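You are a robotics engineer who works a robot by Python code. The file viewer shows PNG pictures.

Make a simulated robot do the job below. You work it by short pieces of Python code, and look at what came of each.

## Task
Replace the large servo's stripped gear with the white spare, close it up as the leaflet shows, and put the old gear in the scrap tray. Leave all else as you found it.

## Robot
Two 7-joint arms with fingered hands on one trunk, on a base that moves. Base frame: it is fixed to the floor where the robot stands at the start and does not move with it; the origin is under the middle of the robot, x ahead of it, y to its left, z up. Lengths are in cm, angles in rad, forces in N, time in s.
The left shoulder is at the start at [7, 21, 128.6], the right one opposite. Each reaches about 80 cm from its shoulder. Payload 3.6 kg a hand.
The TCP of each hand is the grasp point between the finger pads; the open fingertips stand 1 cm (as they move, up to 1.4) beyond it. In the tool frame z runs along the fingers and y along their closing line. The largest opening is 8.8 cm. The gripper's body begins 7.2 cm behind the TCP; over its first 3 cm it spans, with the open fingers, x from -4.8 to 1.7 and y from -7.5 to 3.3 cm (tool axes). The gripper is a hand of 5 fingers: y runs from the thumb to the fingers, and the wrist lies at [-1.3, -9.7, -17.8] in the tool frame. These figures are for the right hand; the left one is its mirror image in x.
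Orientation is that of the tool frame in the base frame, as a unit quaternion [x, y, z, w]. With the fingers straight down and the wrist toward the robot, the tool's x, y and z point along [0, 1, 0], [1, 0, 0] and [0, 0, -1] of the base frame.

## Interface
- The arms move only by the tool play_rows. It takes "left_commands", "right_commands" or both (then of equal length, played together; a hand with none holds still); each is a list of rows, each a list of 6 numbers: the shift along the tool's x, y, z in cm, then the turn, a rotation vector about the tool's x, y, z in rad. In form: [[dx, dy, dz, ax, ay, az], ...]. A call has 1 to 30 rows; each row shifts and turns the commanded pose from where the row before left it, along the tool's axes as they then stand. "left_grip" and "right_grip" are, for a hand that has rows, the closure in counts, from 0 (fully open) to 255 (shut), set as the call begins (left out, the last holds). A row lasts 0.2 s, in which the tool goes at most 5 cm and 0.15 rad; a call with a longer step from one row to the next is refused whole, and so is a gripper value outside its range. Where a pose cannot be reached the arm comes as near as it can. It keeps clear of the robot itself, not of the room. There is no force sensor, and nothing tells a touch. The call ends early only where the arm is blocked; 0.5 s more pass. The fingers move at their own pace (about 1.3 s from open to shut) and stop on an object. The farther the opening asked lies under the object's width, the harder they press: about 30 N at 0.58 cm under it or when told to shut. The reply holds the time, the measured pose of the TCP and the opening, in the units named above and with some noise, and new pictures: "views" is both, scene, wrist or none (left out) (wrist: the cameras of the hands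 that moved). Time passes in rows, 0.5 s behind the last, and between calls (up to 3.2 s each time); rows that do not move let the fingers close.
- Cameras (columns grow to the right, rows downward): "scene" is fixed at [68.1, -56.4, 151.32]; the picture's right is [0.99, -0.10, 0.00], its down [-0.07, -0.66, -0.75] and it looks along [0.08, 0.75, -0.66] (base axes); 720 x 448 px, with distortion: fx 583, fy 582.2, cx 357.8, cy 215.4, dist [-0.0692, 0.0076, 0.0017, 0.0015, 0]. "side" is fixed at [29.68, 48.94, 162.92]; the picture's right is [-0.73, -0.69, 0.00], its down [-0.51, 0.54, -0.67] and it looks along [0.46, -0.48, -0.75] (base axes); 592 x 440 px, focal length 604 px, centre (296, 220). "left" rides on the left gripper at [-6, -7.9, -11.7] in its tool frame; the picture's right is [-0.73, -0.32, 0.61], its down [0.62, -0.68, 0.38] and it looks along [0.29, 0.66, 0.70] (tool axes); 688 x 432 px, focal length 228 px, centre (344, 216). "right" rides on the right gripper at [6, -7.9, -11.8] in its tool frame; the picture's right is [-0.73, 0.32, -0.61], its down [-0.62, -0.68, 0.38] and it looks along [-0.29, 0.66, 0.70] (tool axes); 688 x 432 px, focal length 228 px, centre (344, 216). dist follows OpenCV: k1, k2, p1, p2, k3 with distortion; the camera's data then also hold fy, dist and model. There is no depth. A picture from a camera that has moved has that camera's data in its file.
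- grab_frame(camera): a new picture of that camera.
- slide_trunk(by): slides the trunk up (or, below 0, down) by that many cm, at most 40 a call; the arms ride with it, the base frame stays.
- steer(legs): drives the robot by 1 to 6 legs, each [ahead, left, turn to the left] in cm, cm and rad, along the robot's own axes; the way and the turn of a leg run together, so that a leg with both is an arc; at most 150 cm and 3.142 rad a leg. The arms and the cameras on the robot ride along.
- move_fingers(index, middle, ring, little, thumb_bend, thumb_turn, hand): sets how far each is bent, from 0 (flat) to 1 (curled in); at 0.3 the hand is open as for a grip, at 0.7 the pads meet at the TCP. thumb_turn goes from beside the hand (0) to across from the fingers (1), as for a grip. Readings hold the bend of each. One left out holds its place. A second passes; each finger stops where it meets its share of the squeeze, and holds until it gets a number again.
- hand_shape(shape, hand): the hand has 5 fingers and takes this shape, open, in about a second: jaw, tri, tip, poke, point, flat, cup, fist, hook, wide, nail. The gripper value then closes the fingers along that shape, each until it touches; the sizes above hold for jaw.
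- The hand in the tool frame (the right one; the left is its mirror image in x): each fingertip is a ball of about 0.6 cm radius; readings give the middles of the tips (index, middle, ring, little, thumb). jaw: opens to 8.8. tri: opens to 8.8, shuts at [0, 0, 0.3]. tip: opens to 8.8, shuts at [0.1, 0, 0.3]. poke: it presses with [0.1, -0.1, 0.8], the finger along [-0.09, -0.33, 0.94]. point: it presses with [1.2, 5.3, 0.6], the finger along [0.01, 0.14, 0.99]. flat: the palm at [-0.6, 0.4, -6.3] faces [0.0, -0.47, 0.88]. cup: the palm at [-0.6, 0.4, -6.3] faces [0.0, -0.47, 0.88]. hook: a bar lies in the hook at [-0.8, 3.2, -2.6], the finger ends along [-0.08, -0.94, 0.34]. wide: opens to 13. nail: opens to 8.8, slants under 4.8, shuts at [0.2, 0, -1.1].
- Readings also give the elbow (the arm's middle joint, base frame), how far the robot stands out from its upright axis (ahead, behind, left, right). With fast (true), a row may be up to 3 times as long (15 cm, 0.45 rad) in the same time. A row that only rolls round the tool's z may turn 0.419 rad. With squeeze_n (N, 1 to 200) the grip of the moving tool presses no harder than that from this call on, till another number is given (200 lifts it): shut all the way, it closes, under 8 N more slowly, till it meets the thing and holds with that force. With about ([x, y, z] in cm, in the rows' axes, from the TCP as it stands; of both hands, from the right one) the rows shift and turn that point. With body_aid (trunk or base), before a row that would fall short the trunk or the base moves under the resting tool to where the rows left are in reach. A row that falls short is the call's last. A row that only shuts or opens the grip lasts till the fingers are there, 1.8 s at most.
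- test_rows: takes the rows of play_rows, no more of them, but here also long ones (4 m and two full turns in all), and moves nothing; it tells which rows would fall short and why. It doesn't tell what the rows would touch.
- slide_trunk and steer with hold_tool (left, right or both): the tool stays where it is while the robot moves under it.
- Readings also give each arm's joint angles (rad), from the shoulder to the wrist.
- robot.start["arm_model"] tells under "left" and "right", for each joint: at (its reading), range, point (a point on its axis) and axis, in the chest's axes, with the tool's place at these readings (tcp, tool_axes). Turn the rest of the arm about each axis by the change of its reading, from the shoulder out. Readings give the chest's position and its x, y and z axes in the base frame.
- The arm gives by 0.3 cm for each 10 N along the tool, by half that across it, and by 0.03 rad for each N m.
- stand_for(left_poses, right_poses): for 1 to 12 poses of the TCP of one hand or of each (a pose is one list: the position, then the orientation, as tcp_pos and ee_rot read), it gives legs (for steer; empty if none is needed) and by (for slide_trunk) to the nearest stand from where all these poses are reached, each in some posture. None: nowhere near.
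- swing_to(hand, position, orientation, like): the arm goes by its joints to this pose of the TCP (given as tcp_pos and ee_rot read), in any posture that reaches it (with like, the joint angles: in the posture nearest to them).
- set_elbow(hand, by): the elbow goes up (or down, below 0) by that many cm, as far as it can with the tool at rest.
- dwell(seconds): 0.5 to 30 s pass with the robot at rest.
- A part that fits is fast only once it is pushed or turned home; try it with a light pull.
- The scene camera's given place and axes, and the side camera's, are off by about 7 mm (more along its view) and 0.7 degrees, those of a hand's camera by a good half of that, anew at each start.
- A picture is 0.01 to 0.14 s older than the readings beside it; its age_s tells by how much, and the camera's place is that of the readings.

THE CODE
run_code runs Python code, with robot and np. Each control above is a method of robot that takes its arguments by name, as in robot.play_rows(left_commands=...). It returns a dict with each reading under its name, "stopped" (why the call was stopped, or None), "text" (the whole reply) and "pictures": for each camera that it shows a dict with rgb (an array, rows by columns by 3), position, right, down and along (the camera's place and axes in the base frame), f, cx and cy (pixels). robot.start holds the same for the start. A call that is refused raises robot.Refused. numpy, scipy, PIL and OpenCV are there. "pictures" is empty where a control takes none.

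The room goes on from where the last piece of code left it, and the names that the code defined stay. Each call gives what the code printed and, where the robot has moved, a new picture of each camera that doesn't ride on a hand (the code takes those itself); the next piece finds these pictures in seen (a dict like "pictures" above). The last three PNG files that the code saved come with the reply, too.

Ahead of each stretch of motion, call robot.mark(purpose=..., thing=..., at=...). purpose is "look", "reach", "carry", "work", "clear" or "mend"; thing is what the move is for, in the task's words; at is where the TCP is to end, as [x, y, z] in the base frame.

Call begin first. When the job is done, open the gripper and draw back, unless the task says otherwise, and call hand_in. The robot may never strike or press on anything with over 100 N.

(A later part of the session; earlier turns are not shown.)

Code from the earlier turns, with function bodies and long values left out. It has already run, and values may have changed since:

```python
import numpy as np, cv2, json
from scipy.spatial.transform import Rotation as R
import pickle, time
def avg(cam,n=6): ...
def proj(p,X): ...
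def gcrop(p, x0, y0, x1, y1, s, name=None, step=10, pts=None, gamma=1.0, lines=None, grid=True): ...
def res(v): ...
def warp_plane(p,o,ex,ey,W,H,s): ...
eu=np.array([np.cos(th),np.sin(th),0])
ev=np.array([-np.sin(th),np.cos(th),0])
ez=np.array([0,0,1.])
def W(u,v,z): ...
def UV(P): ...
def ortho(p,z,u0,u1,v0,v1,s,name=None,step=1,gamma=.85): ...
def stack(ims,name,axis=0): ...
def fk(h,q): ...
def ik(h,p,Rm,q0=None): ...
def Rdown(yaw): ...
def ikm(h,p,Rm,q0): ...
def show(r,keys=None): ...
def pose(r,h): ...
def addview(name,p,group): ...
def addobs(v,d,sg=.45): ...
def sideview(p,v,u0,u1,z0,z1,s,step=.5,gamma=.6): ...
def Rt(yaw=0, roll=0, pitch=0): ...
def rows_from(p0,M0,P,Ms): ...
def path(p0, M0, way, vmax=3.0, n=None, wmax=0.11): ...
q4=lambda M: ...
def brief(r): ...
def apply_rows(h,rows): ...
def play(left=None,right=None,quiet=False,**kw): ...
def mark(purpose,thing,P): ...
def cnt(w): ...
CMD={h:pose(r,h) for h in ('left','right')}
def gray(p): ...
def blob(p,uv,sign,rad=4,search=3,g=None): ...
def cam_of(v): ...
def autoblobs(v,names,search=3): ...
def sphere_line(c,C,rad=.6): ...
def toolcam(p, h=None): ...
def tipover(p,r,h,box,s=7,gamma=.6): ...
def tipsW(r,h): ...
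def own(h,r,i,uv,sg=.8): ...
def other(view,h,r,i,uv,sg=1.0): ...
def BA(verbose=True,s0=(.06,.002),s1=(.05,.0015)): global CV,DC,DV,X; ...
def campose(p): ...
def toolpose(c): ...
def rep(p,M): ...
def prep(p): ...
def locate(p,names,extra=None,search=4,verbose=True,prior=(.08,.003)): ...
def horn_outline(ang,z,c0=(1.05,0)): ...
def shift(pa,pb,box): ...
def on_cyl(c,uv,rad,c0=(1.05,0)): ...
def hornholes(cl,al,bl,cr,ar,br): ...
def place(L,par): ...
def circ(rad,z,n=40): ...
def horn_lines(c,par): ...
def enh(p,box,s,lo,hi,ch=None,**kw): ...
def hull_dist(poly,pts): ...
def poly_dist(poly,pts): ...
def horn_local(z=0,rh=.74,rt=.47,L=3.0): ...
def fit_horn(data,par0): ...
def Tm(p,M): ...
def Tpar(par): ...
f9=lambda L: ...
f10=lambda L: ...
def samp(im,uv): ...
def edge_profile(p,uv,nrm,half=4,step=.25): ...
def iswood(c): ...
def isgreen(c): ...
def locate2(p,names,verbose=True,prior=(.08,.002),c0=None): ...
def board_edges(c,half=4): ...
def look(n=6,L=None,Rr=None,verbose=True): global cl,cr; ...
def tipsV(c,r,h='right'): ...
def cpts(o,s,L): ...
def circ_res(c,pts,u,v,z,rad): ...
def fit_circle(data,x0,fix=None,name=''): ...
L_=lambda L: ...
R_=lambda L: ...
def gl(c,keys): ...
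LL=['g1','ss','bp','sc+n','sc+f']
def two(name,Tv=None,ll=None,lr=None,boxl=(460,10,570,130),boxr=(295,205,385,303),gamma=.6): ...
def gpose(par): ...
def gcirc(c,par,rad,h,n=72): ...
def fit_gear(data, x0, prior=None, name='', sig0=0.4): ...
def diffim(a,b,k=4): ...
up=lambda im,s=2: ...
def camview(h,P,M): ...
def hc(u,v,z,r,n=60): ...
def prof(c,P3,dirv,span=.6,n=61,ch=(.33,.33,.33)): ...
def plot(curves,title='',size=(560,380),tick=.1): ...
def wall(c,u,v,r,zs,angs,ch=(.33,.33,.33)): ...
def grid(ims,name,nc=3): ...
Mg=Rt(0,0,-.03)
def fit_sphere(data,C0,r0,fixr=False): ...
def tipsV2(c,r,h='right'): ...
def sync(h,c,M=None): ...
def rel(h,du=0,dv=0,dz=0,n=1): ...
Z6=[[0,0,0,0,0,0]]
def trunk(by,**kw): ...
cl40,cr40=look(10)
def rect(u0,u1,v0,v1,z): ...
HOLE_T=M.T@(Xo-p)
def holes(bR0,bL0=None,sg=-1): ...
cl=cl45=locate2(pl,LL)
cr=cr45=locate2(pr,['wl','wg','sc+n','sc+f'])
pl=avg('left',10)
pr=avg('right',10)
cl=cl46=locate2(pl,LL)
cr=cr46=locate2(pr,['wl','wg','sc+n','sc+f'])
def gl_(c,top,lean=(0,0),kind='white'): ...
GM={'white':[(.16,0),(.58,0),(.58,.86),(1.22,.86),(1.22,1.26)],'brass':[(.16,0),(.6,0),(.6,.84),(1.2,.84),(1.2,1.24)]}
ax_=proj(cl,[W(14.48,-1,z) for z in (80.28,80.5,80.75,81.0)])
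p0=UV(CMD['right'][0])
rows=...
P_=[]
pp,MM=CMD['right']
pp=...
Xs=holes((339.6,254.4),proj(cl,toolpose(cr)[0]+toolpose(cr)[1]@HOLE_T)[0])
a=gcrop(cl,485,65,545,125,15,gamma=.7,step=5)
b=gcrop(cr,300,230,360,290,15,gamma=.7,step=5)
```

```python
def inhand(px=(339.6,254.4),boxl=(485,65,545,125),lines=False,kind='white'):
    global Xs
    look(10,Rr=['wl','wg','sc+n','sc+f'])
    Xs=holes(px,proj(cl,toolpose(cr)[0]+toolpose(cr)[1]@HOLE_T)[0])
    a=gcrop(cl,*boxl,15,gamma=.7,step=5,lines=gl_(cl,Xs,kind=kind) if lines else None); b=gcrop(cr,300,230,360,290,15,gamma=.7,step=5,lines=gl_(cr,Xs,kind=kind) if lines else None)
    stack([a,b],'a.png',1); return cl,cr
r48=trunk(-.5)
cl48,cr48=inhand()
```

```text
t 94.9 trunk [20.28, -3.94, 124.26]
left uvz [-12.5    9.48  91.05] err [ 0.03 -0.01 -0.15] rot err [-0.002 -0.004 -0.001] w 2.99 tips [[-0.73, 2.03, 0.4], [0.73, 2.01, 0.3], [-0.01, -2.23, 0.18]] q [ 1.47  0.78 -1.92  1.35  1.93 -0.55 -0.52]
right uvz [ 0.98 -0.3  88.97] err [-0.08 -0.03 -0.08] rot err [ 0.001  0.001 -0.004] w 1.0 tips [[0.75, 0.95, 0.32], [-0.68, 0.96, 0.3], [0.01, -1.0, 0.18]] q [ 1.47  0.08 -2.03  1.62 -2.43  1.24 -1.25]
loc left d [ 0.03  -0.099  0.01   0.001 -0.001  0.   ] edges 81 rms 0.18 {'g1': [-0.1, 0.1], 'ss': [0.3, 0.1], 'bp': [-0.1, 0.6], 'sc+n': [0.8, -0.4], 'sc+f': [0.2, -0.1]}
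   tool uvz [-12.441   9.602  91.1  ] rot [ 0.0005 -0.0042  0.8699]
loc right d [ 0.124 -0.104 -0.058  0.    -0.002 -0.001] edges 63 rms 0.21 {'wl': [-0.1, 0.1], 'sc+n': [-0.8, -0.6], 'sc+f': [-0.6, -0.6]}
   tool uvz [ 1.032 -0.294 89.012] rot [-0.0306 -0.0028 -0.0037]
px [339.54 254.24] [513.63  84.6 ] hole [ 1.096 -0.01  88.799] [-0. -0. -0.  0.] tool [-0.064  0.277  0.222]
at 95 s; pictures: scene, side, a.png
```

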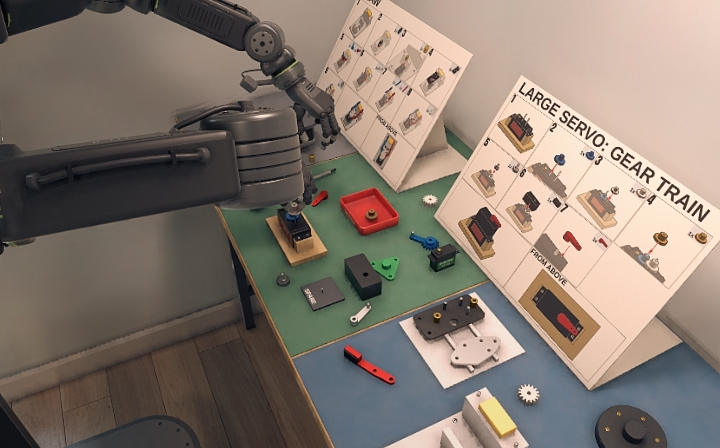

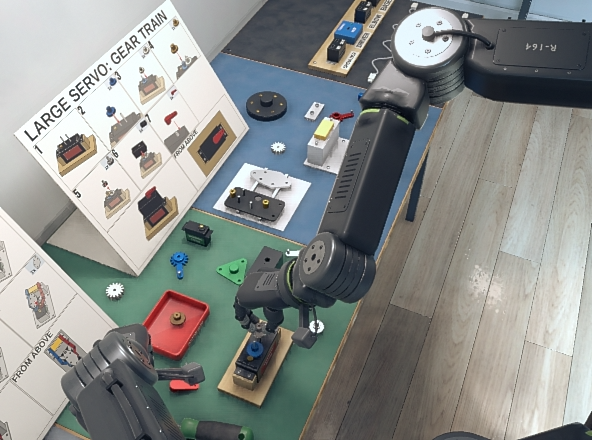

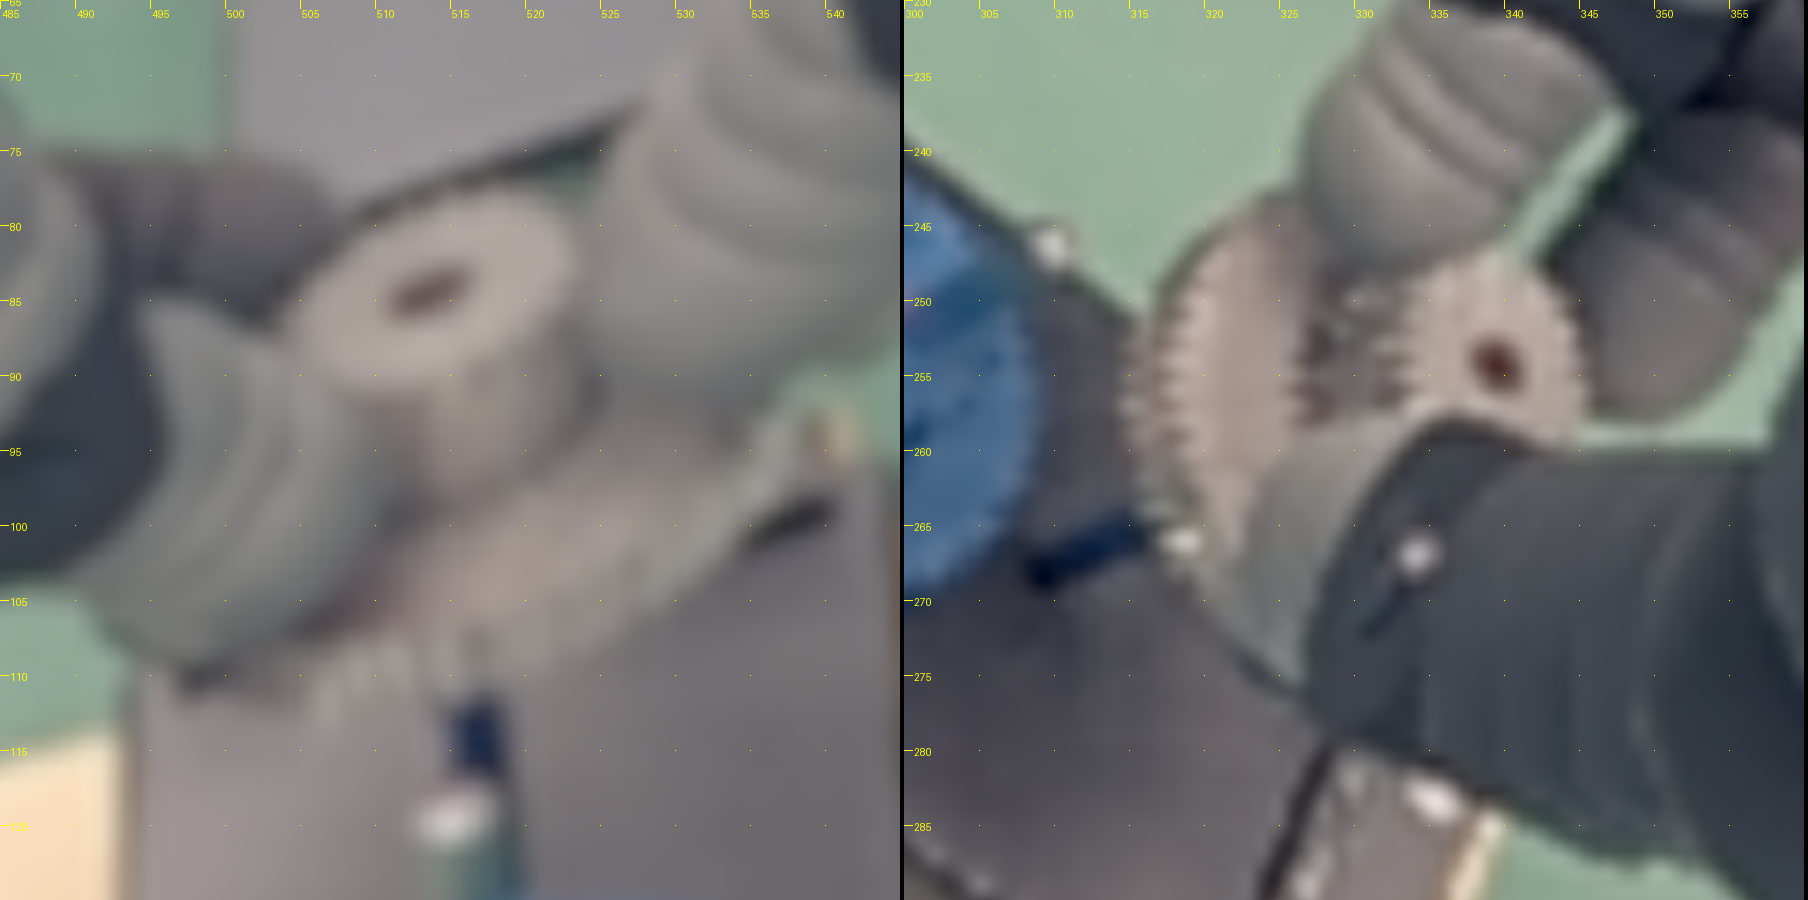

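```python
r49=trunk(-.3)
cl49,cr49=inhand()
```

```text
t 95.6 trunk [20.23, -3.88, 123.86]
left uvz [-12.39   9.65  90.82] err [ 0.13  0.16 -0.08] rot err [-0.002 -0.004  0.002] w 2.99 tips [[-0.73, 2.03, 0.4], [0.73, 2.01, 0.3], [-0.01, -2.23, 0.18]] q [ 1.47  0.77 -1.91  1.35  1.93 -0.55 -0.52]
right uvz [ 1.06 -0.25 88.66] err [-0.    0.02 -0.09] rot err [ 0.001  0.001 -0.004] w 1.0 tips [[0.75, 0.95, 0.32], [-0.68, 0.96, 0.3], [0.01, -1.0, 0.18]] q [ 1.48  0.07 -2.04  1.62 -2.43  1.23 -1.24]
loc left d [-0.021 -0.006 -0.006  0.001 -0.    -0.   ] edges 81 rms 0.14 {'g1': [0.0, 0.1], 'ss': [0.0, 0.0], 'bp': [-0.1, 0.2], 'sc+n': [0.8, -0.1], 'sc+f': [0.1, -0.3]}
   tool uvz [-12.374   9.629  90.817] rot [ 0.0004 -0.0036  0.8707]
loc right d [ 0.015 -0.066  0.006 -0.001 -0.     0.   ] edges 63 rms 0.17 {'wl': [-0.1, -0.1], 'sc+n': [-0.9, -0.6], 'sc+f': [-0.7, -0.5]}
   tool uvz [ 1.078 -0.321 88.738] rot [-0.0316 -0.0018 -0.0039]
px [339.54 254.18] [514.11  84.45] hole [ 1.149 -0.021 88.508] [-0. -0. -0.  0.] tool [-0.071  0.292  0.239]
at 96 s; pictures: scene, side, a.png
```

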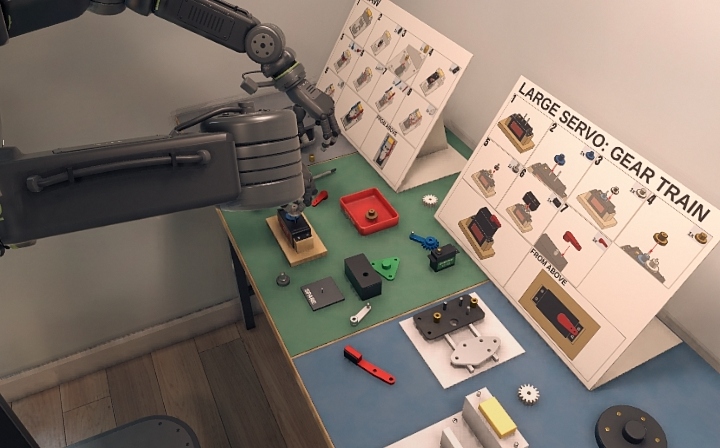

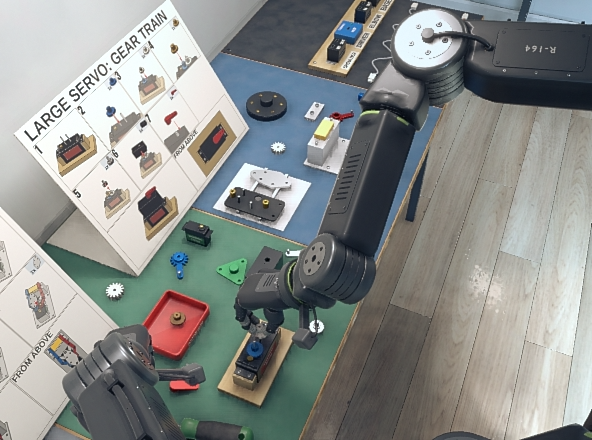

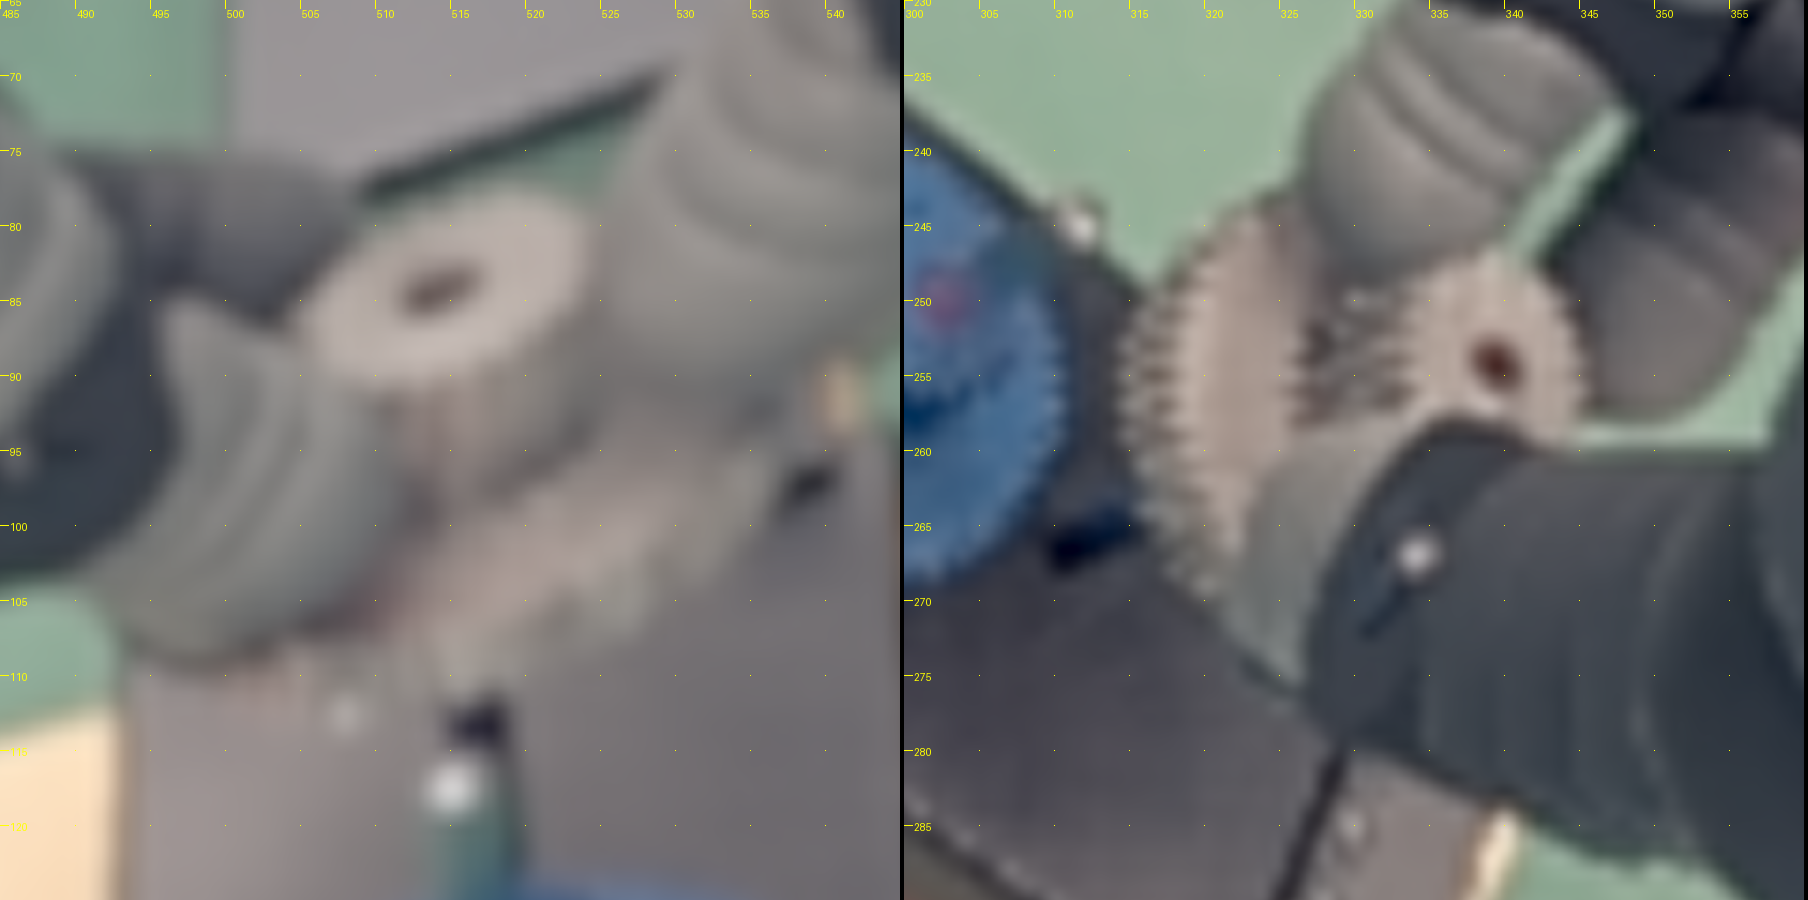

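```python
r50=trunk(-1.0)
cl50,cr50=inhand()
```

```text
t 96.5 trunk [20.14, -3.97, 122.58]
left uvz [-12.52   9.46  89.88] err [ 0.   -0.02 -0.02] rot err [-0.001 -0.003 -0.001] w 2.99 tips [[-0.73, 2.03, 0.4], [0.73, 2.01, 0.3], [-0.01, -2.23, 0.18]] q [ 1.48  0.78 -1.92  1.36  1.93 -0.55 -0.52]
right uvz [ 1.16 -0.35 87.76] err [ 0.1  -0.08  0.01] rot err [-0.003 -0.001 -0.004] w 1.0 tips [[0.75, 0.95, 0.32], [-0.68, 0.96, 0.3], [0.11, -0.98, 0.18]] q [ 1.48  0.08 -2.04  1.63 -2.42  1.23 -1.24]
loc left d [-0.064 -0.061  0.027  0.     0.    -0.   ] edges 77 rms 0.16 {'g1': [-0.2, 0.1], 'ss': [0.2, 0.0], 'bp': [-0.0, 0.4], 'sc+n': [1.1, -0.3], 'sc+f': [-0.0, -0.2]}
   tool uvz [-12.432   9.64   89.874] rot [-0.0008 -0.0038  0.8705]
loc right d [ 0.069 -0.083  0.021 -0.001 -0.001  0.001] edges 63 rms 0.27 {'wl': [-0.1, -0.1], 'sc+n': [-1.0, -0.5], 'sc+f': [-0.8, -0.4]}
   tool uvz [ 1.083 -0.276 87.769] rot [-0.0305 -0.0019 -0.0033]
px [339.13 254.03] [514.17  84.74] hole [ 1.108 -0.    87.541] [-0.1 -0.1 -0.2  0. ] tool [-0.026  0.268  0.237]
at 97 s; pictures: scene, side, a.png
```

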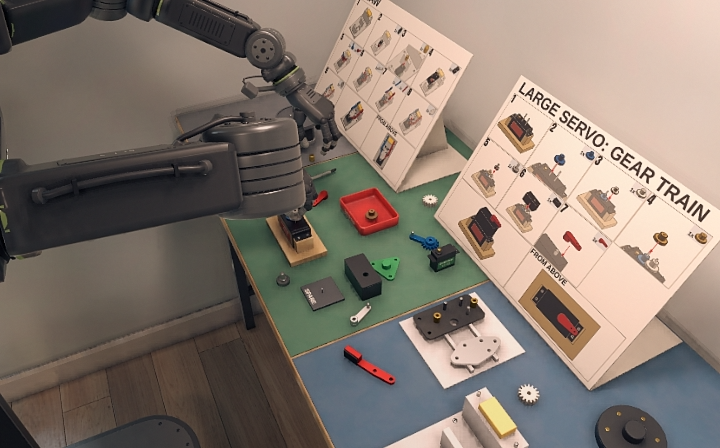

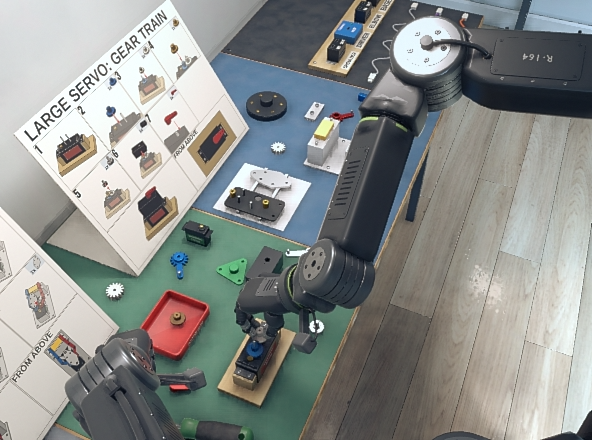

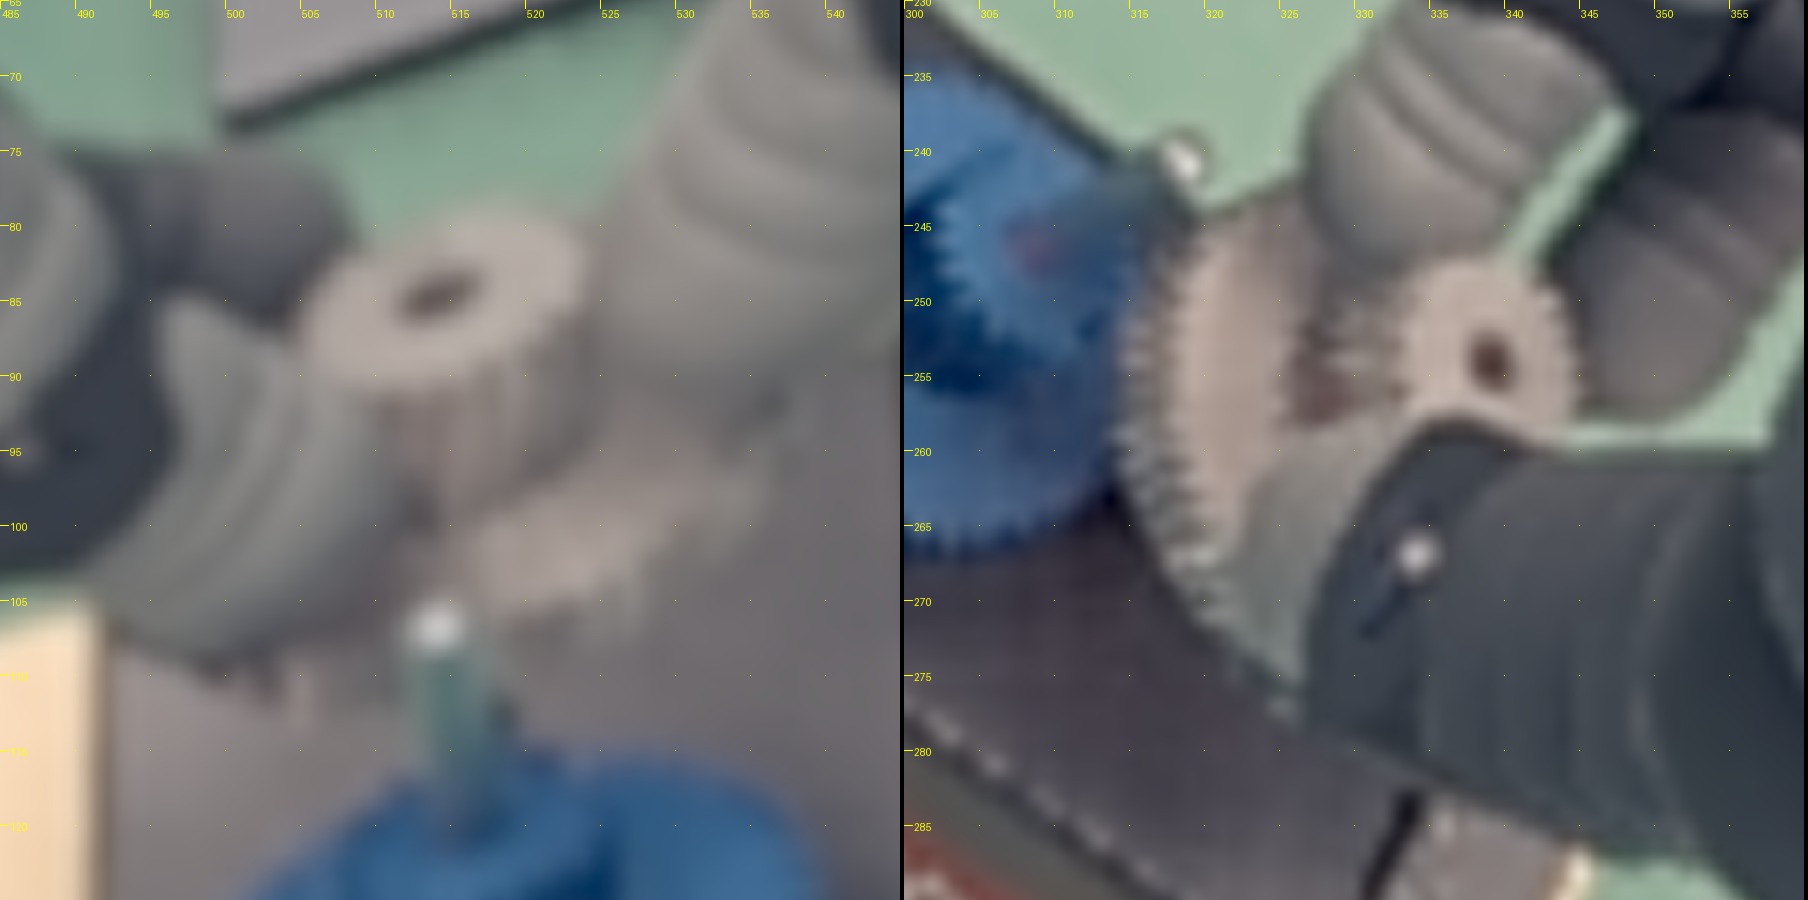

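```python
r51=trunk(-1.12)
look(10,Rr=['wl','wg','sc+n','sc+f']); cl51,cr51=cl,cr
a=gcrop(cl,485,65,545,125,15,gamma=.7,step=5,lines=gl_(cl,W(1.09,0,86.49))); b=gcrop(cr,300,230,360,290,15,gamma=.7,step=5,lines=gl_(cr,W(1.09,0,86.49)))
stack([a,b],'a.png',1)
```

```text
t 97.4 trunk [20.25, -3.95, 121.31]
left uvz [-12.46   9.37  88.69] err [ 0.06 -0.12 -0.09] rot err [-0.001 -0.003 -0.001] w 2.99 tips [[-0.73, 2.03, 0.4], [0.73, 2.01, 0.3], [-0.01, -2.23, 0.18]] q [ 1.49  0.78 -1.92  1.36  1.93 -0.55 -0.52]
right uvz [ 1.14 -0.24 86.57] err [ 0.08  0.03 -0.06] rot err [-0.003 -0.001 -0.004] w 1.01 tips [[0.75, 0.95, 0.32], [-0.68, 0.96, 0.3], [0.11, -0.98, 0.18]] q [ 1.49  0.08 -2.04  1.63 -2.42  1.23 -1.24]
loc left d [ 0.009 -0.093  0.04   0.    -0.001 -0.001] edges 75 rms 0.17 {'g1': [-0.1, 0.1], 'ss': [0.1, 0.1], 'bp': [0.1, 0.2], 'sc+n': [0.9, -0.5], 'sc+f': [0.2, -0.0]}
   tool uvz [-12.407   9.599  88.744] rot [ 0.0003 -0.0031  0.8706]
loc right d [ 0.027 -0.168 -0.077  0.001 -0.001 -0.001] edges 64 rms 0.54 {'wl': [-0.1, 0.1], 'sc+n': [-1.2, -0.6], 'sc+f': [-0.5, -0.2]}
   tool uvz [ 1.073 -0.269 86.659] rot [-0.0318 -0.0008 -0.0042]
at 97 s; pictures: scene, side, a.png
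```

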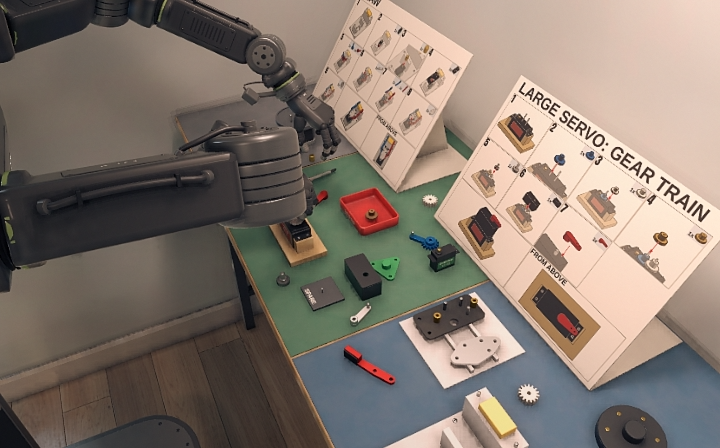

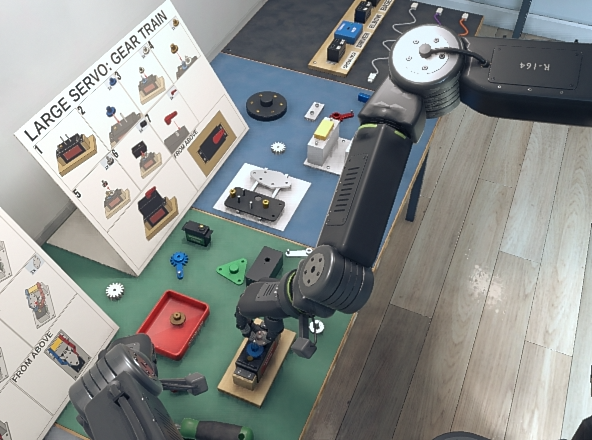

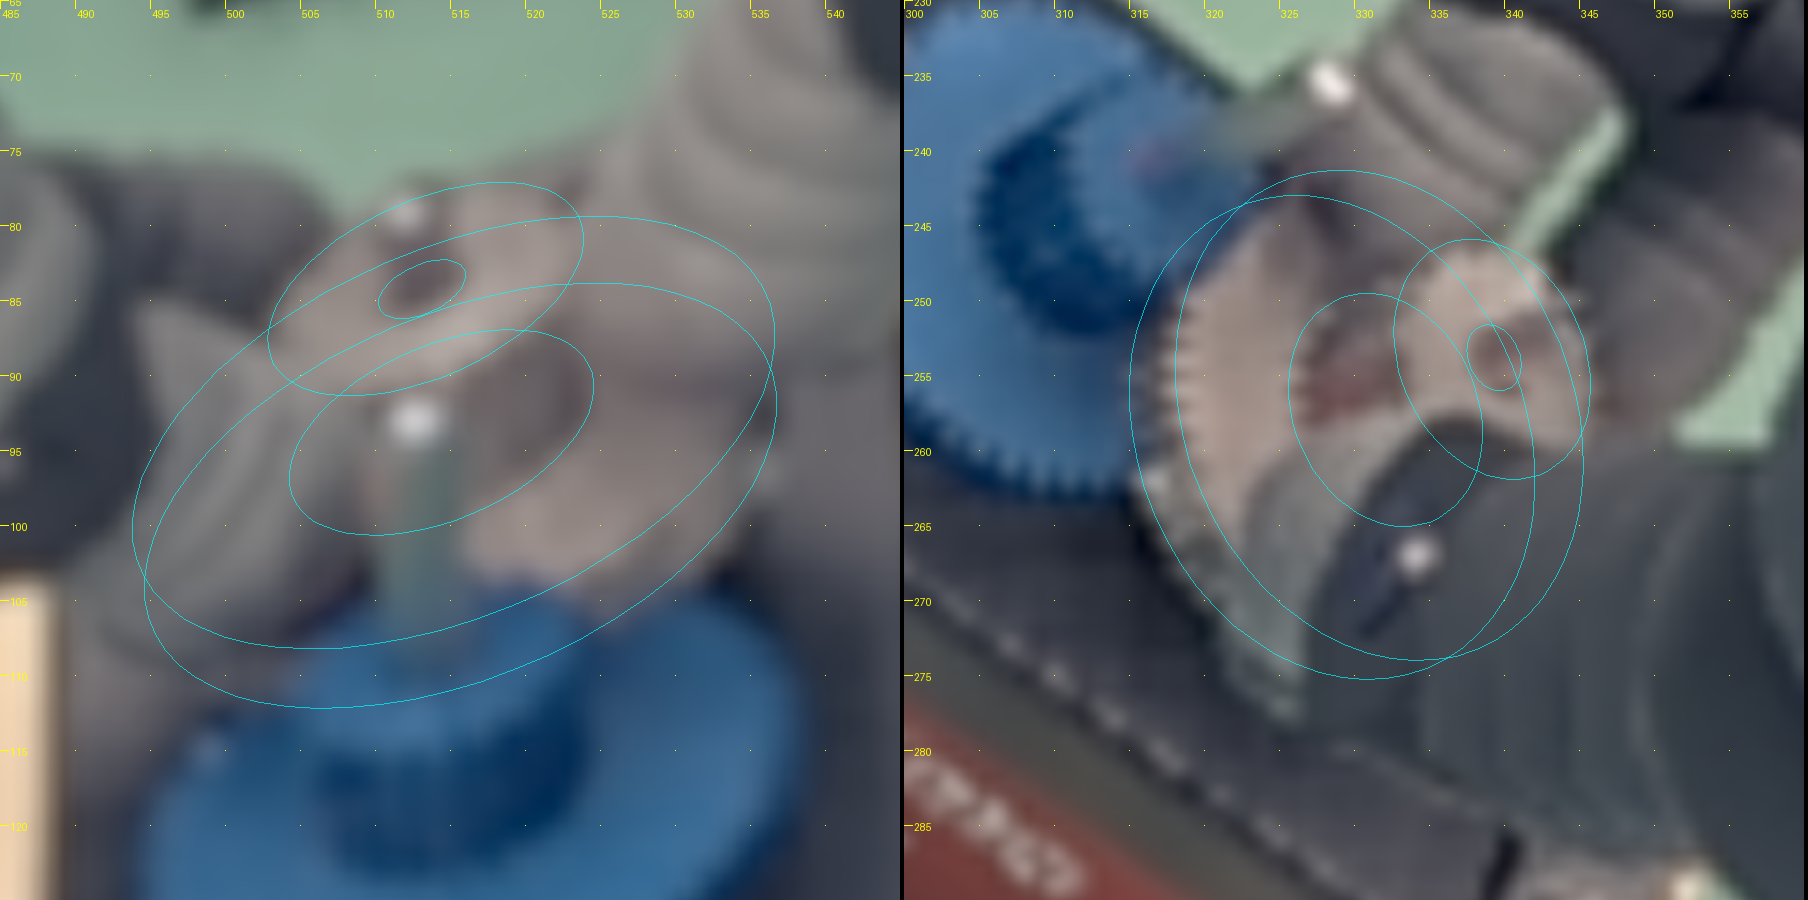

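```python
sync('right',cr)
def longrows(h,way):
    return rows_from(*CMD[h],[w[0] for w in way],[w[1] for w in way])
for yaw in (0,.6,1.2,1.57):
    Mt=Rt(yaw,0,-.03)
    rows=longrows('right',[(W(1.1,-.3,92),Mg),(W(3.8,-22,92),Mt),(W(3.8,-30.9,25.6),Mt)])
    print(yaw,robot.test_rows(right_commands=rows)['text'][:700]); print()
```

```text
0 right hand would fall short: row 3 (row 3: the arm would meet the robot's body; short by 61.2 cm and 0.0 rad; no clear posture reaches the last pose from here; it does with the base -10.0 cm ahead and 0.0 to the left and the trunk moved by -30.0; with body_aid the robot looks for a place from which the rows are in reach)
right fingertips at the last pose, as now bent (base frame): [[37.6, 7.2, 25.1], [38.2, 5.9, 25.1], [37.0, 3.9, 30.2], [37.2, 3.0, 30.8], [36.1, 5.9, 25.2]]

0.6 right hand would fall short: row 3 (row 3: joint 3, 5 at its end (1 is at the shoulder); short by 57.0 cm and 0.0 rad; no clear posture reaches the last pose from here; it does with the base -10.0 cm ahead and 0.0 to the left and the trunk moved by -30.0; with body_aid the robot looks for a place from which the rows are in reach)
right fingertips at the last pose, as now bent (base frame): [[37.0, 7.3, 25.1], [38.2, 6.6, 25.1], [38.3, 4.4, 30.2], [39.0, 3.7, 30.8], [36.4, 5.4, 25.2]]

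1.2 right hand would fall short: row 3 (row 3: joint 5, 7 at its end (1 is at the shoulder); short by 45.4 cm and 0.0 rad; no clear posture reaches the last pose from here; it does with the base -10.0 cm ahead and 0.0 to the left and the trunk moved by -30.0; with body_aid the robot looks for a place from which the rows are in reach)
right fingertips at the last pose, as now bent (base frame): [[36.3, 7.1, 25.1], [37.7, 7.2, 25.1], [39.1, 5.4, 30.2], [40.1, 5.2, 30.8], [36.9, 5.2, 25.2]]

1.57 right hand would fall short: row 3 (row 3: the arm would meet the robot's body; short by 23.2 cm and 0.0 rad; no clear posture reaches the last pose from here; it does with the base 0.0 cm ahead and 30.0 to the left and the trunk moved by -30.0; with body_aid the robot looks for a place from which the rows are in reach)
right fingertips at the last pose, as now bent (base frame): [[36.1, 6.8, 25.1], [37.3, 7.4, 25.1], [39.2, 6.2, 30.2], [40.2, 6.4, 30.8], [37.3, 5.2, 25.2]]
at 97 s; pictures: scene, side
```

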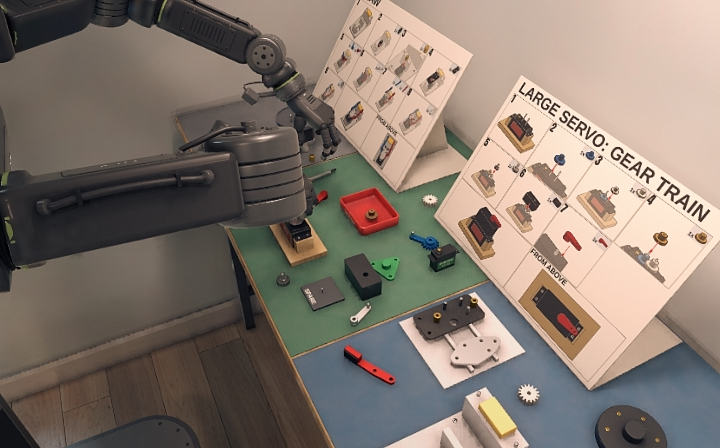

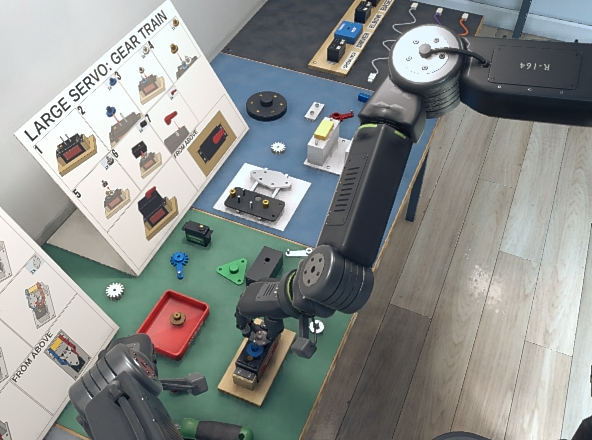

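```python
def P7(P,M): return [float(x) for x in np.r_[P,R.from_matrix(M).as_quat()]]
t0=time.time()
r=robot.stand_for(right_poses=[P7(W(3.8,-30.9,35),Rt(1.2,0,0))]); print(r['text'][:600],{k:r[k] for k in r if k not in('text','pictures')},time.time()-t0)
for z in (25.6,27,29,32):
    for yaw in (0,.8,1.57,2.2):
        r=robot.stand_for(right_poses=[P7(W(3.8,-30.9,z),Rt(yaw,0,0))]); print(z,yaw,r.get('legs'),r.get('by'))
print(time.time()-t0)
```

```text
legs: []
by: -30.0 {'stopped': None, 'legs': [], 'by': -30.0} 0.22152352333068848
25.6 0 [[-15.0, 7.5, 0.0]] -40.0
25.6 0.8 [[-7.5, -7.5, 0.0]] -40.0
25.6 1.57 [[-7.5, -7.5, 0.0]] -50.0
25.6 2.2 [[-7.5, -7.5, 0.0]] -50.0
27 0 [] -40.0
27 0.8 [] -40.0
27 1.57 [] -40.0
27 2.2 [] -40.0
29 0 [] -40.0
29 0.8 [] -30.0
29 1.57 [] -40.0
29 2.2 [] -40.0
32 0 [] -30.0
32 0.8 [] -30.0
32 1.57 [] -30.0
32 2.2 [] -40.0
3.7825422286987305
at 97 s; pictures: scene, side
```

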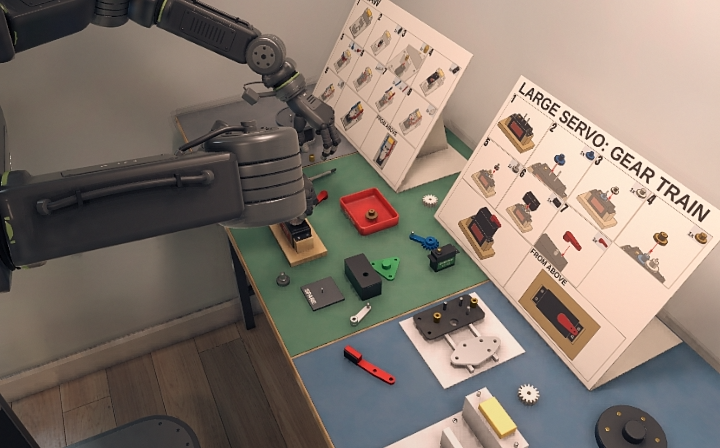

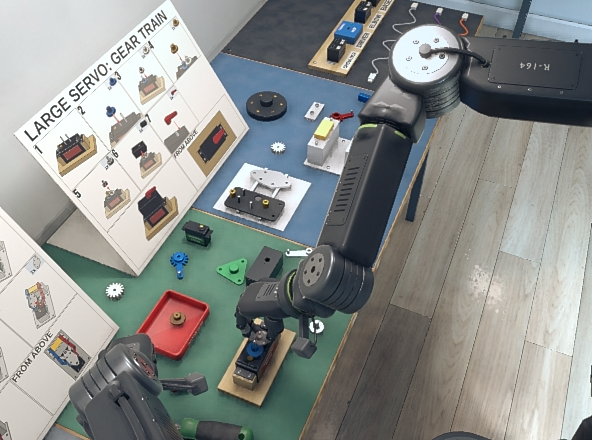

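```python
def okpose(P,M,h='right'):
    r=robot.stand_for(**{h+'_poses':[P7(P,M)]}); return r.get('legs')==[]
def lowest(u,v,M,h='right',lo=23,hi=28,n=7):
    if not okpose(W(u,v,hi),M,h): return None
    for i in range(n):
        m=(lo+hi)/2
        if okpose(W(u,v,m),M,h): hi=m
        else: lo=m
    return round(hi,2)
for yaw in (0,1.57):
    print(yaw,[(v,lowest(3.8,v,Rt(yaw,0,-.03))) for v in (-30.9,-29,-27)])
print('left',lowest(3.8,-30.9,Rt(-.8,0,0),'left'))
```

```text
0 [(-30.9, 26.05), (-29, 26.01), (-27, 26.01)]
1.57 [(-30.9, 26.01), (-29, 26.01), (-27, 26.01)]
left 25.97
at 97 s; pictures: scene, side
```

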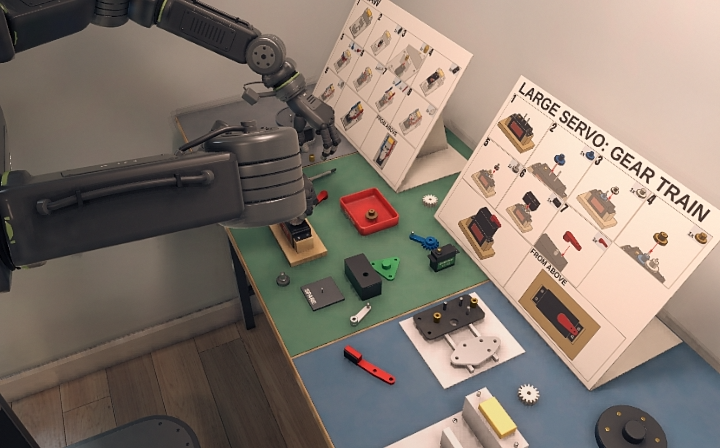

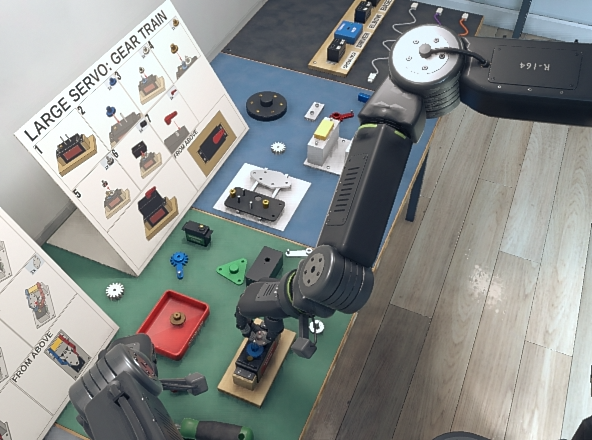

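```python
import re
AMr=robot.start['arm_model']['right']
print({k:(v if k!='joints' else None) for k,v in AMr.items()} if isinstance(AMr,dict) else AMr)
def tst(h,rows):
    t=robot.test_rows(**{h+'_commands':rows})['text']; return t.split('\n')[0][:330]
for yaw in (0,.4,.8,1.2,1.57,2.0):
  for zend in (66,):
    Mt=Rt(yaw,0,-.03)
    rows=longrows('right',[(W(1.1,-.3,91),Mg),(W(4,-14,91),Rt(yaw*.6,0,-.03)),(W(4,-24,86),Mt),(W(3.8,-30.9,76),Mt),(W(3.8,-30.9,zend),Mt)])
    print(yaw,zend,tst('right',rows))
pL,ML=CMD['left']
print('left up',tst('left',longrows('left',[(pL+[0,0,10*k],ML) for k in (1,2,3,3.5,4)])))
```

```text
{'at': [1.33413, 0.39602, -1.48405, 1.6825, -2.41205, 1.40883, -1.81985], 'range': [[-1.15192, 2.96706], [-0.40143, 2.56563], [-2.56563, 2.56563], [0.03491, 2.51327], [-2.86234, 2.86234], [-1.41372, 1.41372], [-3.00197, 3.00197]], 'point': [[6.7, -14.38, 0.01], [6.7, -21.18, 0.01], [14.96, -24.72, -1.97], [35.38, -30.33, -6.59], [40.82, -22.23, -7.03], [46.59, -3.29, -6.63], [49.91, -3.29, -11.01]], 'axis': [[0.0, -1.0, -0.0011], [-0.2322, 0.0011, -0.9727], [0.8974, -0.3855, -0.2146], [0.1988, -0.081, 0.9767], [0.2913, 0.9564, 0.02], [-0.7719, 0.2474, -0.5857], [0.6047, 0.001, -0.7965]], 'slides': [False, False, False, False, False, False, False], 'tcp': [56.34, -2.01, -24.38], 'tool_axes': [[0.0001, 1.0, 0.0013], [1.0, -0.0001, 0.0036], [0.0036, 0.0013, -1.0]]}
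0 66 right hand would fall short: row 3, 4, 5 (row 3: joint 2, 6 at its end (1 is at the shoulder); short by 1.3 cm and 0.0 rad; another posture of the arm reaches the last pose; with body_aid the robot looks for a place from which the rows are in reach)
0.4 66 right hand would fall short: row 4, 5 (row 4: joint 2, 3, 6 at its end (1 is at the shoulder); short by 8.3 cm and 0.0 rad; another posture of the arm reaches the last pose; with body_aid the robot looks for a place from which the rows are in reach)
0.8 66 right hand would fall short: row 3, 4, 5 (row 3: joint 5 at its end (1 is at the shoulder); short by 2.6 cm and 0.07 rad; another posture of the arm reaches the last pose; with body_aid the robot looks for a place from which the rows are in reach)
1.2 66 right hand would fall short: row 4, 5 (row 4: joint 5, 7 at its end (1 is at the shoulder); short by 6.7 cm and 0.0 rad; another posture of the arm reaches the last pose; with body_aid the robot looks for a place from which the rows are in reach)
1.57 66 every row is in reach
2.0 66 every row is in reach
left up every row is in reach
at 97 s; pictures: scene, side
```

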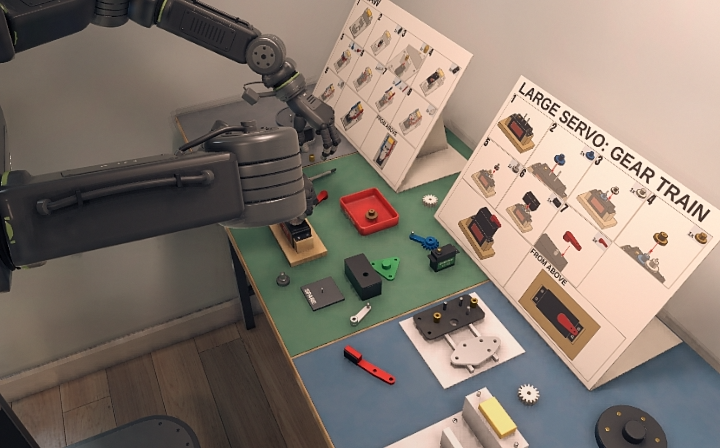

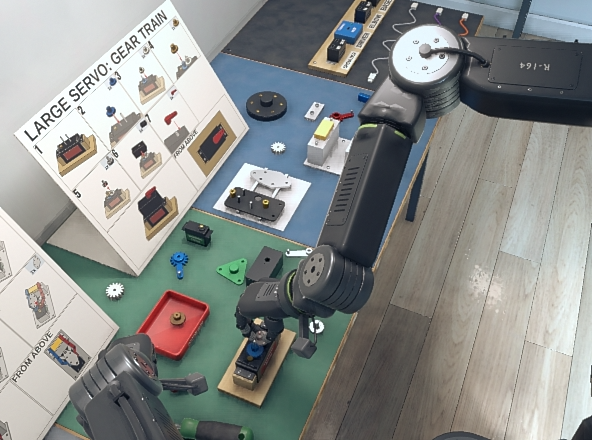

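```python
mark('clear','white spare gear',W(1.1,-.3,91))
r52=play(right=Z6*2,right_grip=cnt(1.95),quiet=True)
Md=Rt(1.57,0,-.03)
way=[(W(1.08,-.3,89.5),Mg),(W(1.6,-2.5,92),Rt(.12,0,-.03)),(W(4,-14,91.5),Rt(.94,0,-.03)),(W(4,-24,86),Md),(W(4.1,-30.9,76),Md),(W(4.1,-30.9,70),Md)]
rows=path(*CMD['right'],way,vmax=4.2,wmax=.135)
print(len(rows),np.abs(np.array(rows))[:,:3].max(),np.linalg.norm(np.array(rows)[:,3:],axis=1).max(),np.linalg.norm(np.array(rows)[:,:3],axis=1).max())
print(tst('right',rows))
```

```text
22 2.8627334456345324 0.12799481476894972 3.590962935775709
every row is in reach
at 99 s; pictures: scene, side
```

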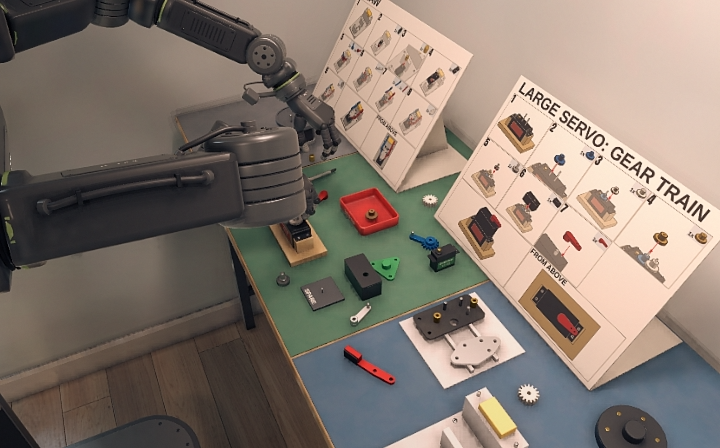

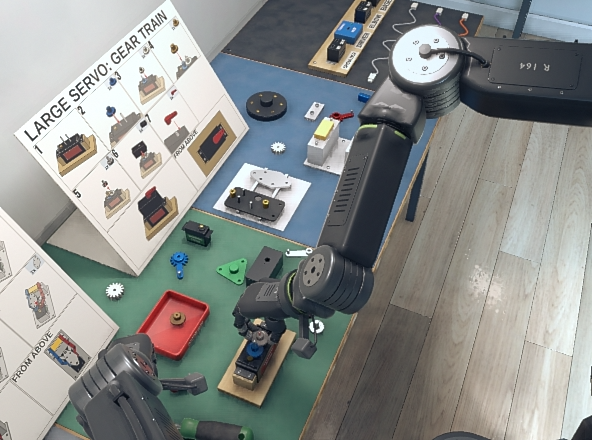

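```python
pp,MM=CMD['right']
for w in rows[:4]:
    pp=pp+MM@np.array(w[:3]); MM=MM@R.from_rotvec(w[3:]).as_matrix(); print(UV(pp).round(2))
mark('mend','brass gear',W(4.1,-30.9,26))
r53=play(right=rows)
print(r53['right_elbow'],UV(r53['right_elbow']),UV(r53['left_elbow']))
pl=avg('left',8); pr=avg('right',8); cl53=cl=locate2(pl,LL); cr53=cr=prep(pr)
stack([cl['rgb'],cr['rgb']],'b.png')
a=gcrop(cl,485,60,550,140,12,gamma=.8,step=5,lines=gl_(cl,W(1.09,0,86.49))); b=gcrop(cl,485,60,550,140,12,gamma=.8,step=5)
stack([a,b],'a.png',1)
```

```text
[ 1.08 -0.28 88.67]
[ 1.19 -0.76 90.63]
[ 1.61 -2.54 92.  ]
[ 1.94 -3.98 91.99]
t 103.7 trunk [20.11, -3.97, 121.52]
left uvz [-12.41   9.38  88.67] err [ 0.11 -0.1  -0.11] rot err [-0.001 -0.003 -0.001] w 2.99 tips [[-0.73, 2.03, 0.4], [0.73, 2.01, 0.3], [-0.01, -2.23, 0.18]] q [ 1.48  0.77 -1.92  1.35  1.94 -0.55 -0.53]
right uvz [  4.18 -30.73  69.68] err [ 0.08  0.17 -0.32] rot err [-0.002 -0.002 -0.001] w 1.8 tips [[0.65, 1.52, 0.37], [-0.69, 1.49, 0.34], [-0.02, -1.71, 0.3]] q [ 0.72  0.49 -1.97  1.9  -2.88  0.57 -2.76]
[54.32, -26.82, 99.5] [ 40.7929544  -25.71595252  99.5       ] [-32.81330272 -19.70750741 118.49      ]
loc left d [ 0.005 -0.1    0.024  0.    -0.001 -0.   ] edges 80 rms 0.16 {'g1': [-0.1, 0.0], 'ss': [0.0, 0.1], 'bp': [0.2, 0.2], 'sc+n': [0.9, -0.4], 'sc+f': [0.2, -0.1]}
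   tool uvz [-12.36    9.613  88.737] rot [ 0.0006 -0.0029  0.8705]
at 104 s; pictures: scene, side, b.png, a.png
```

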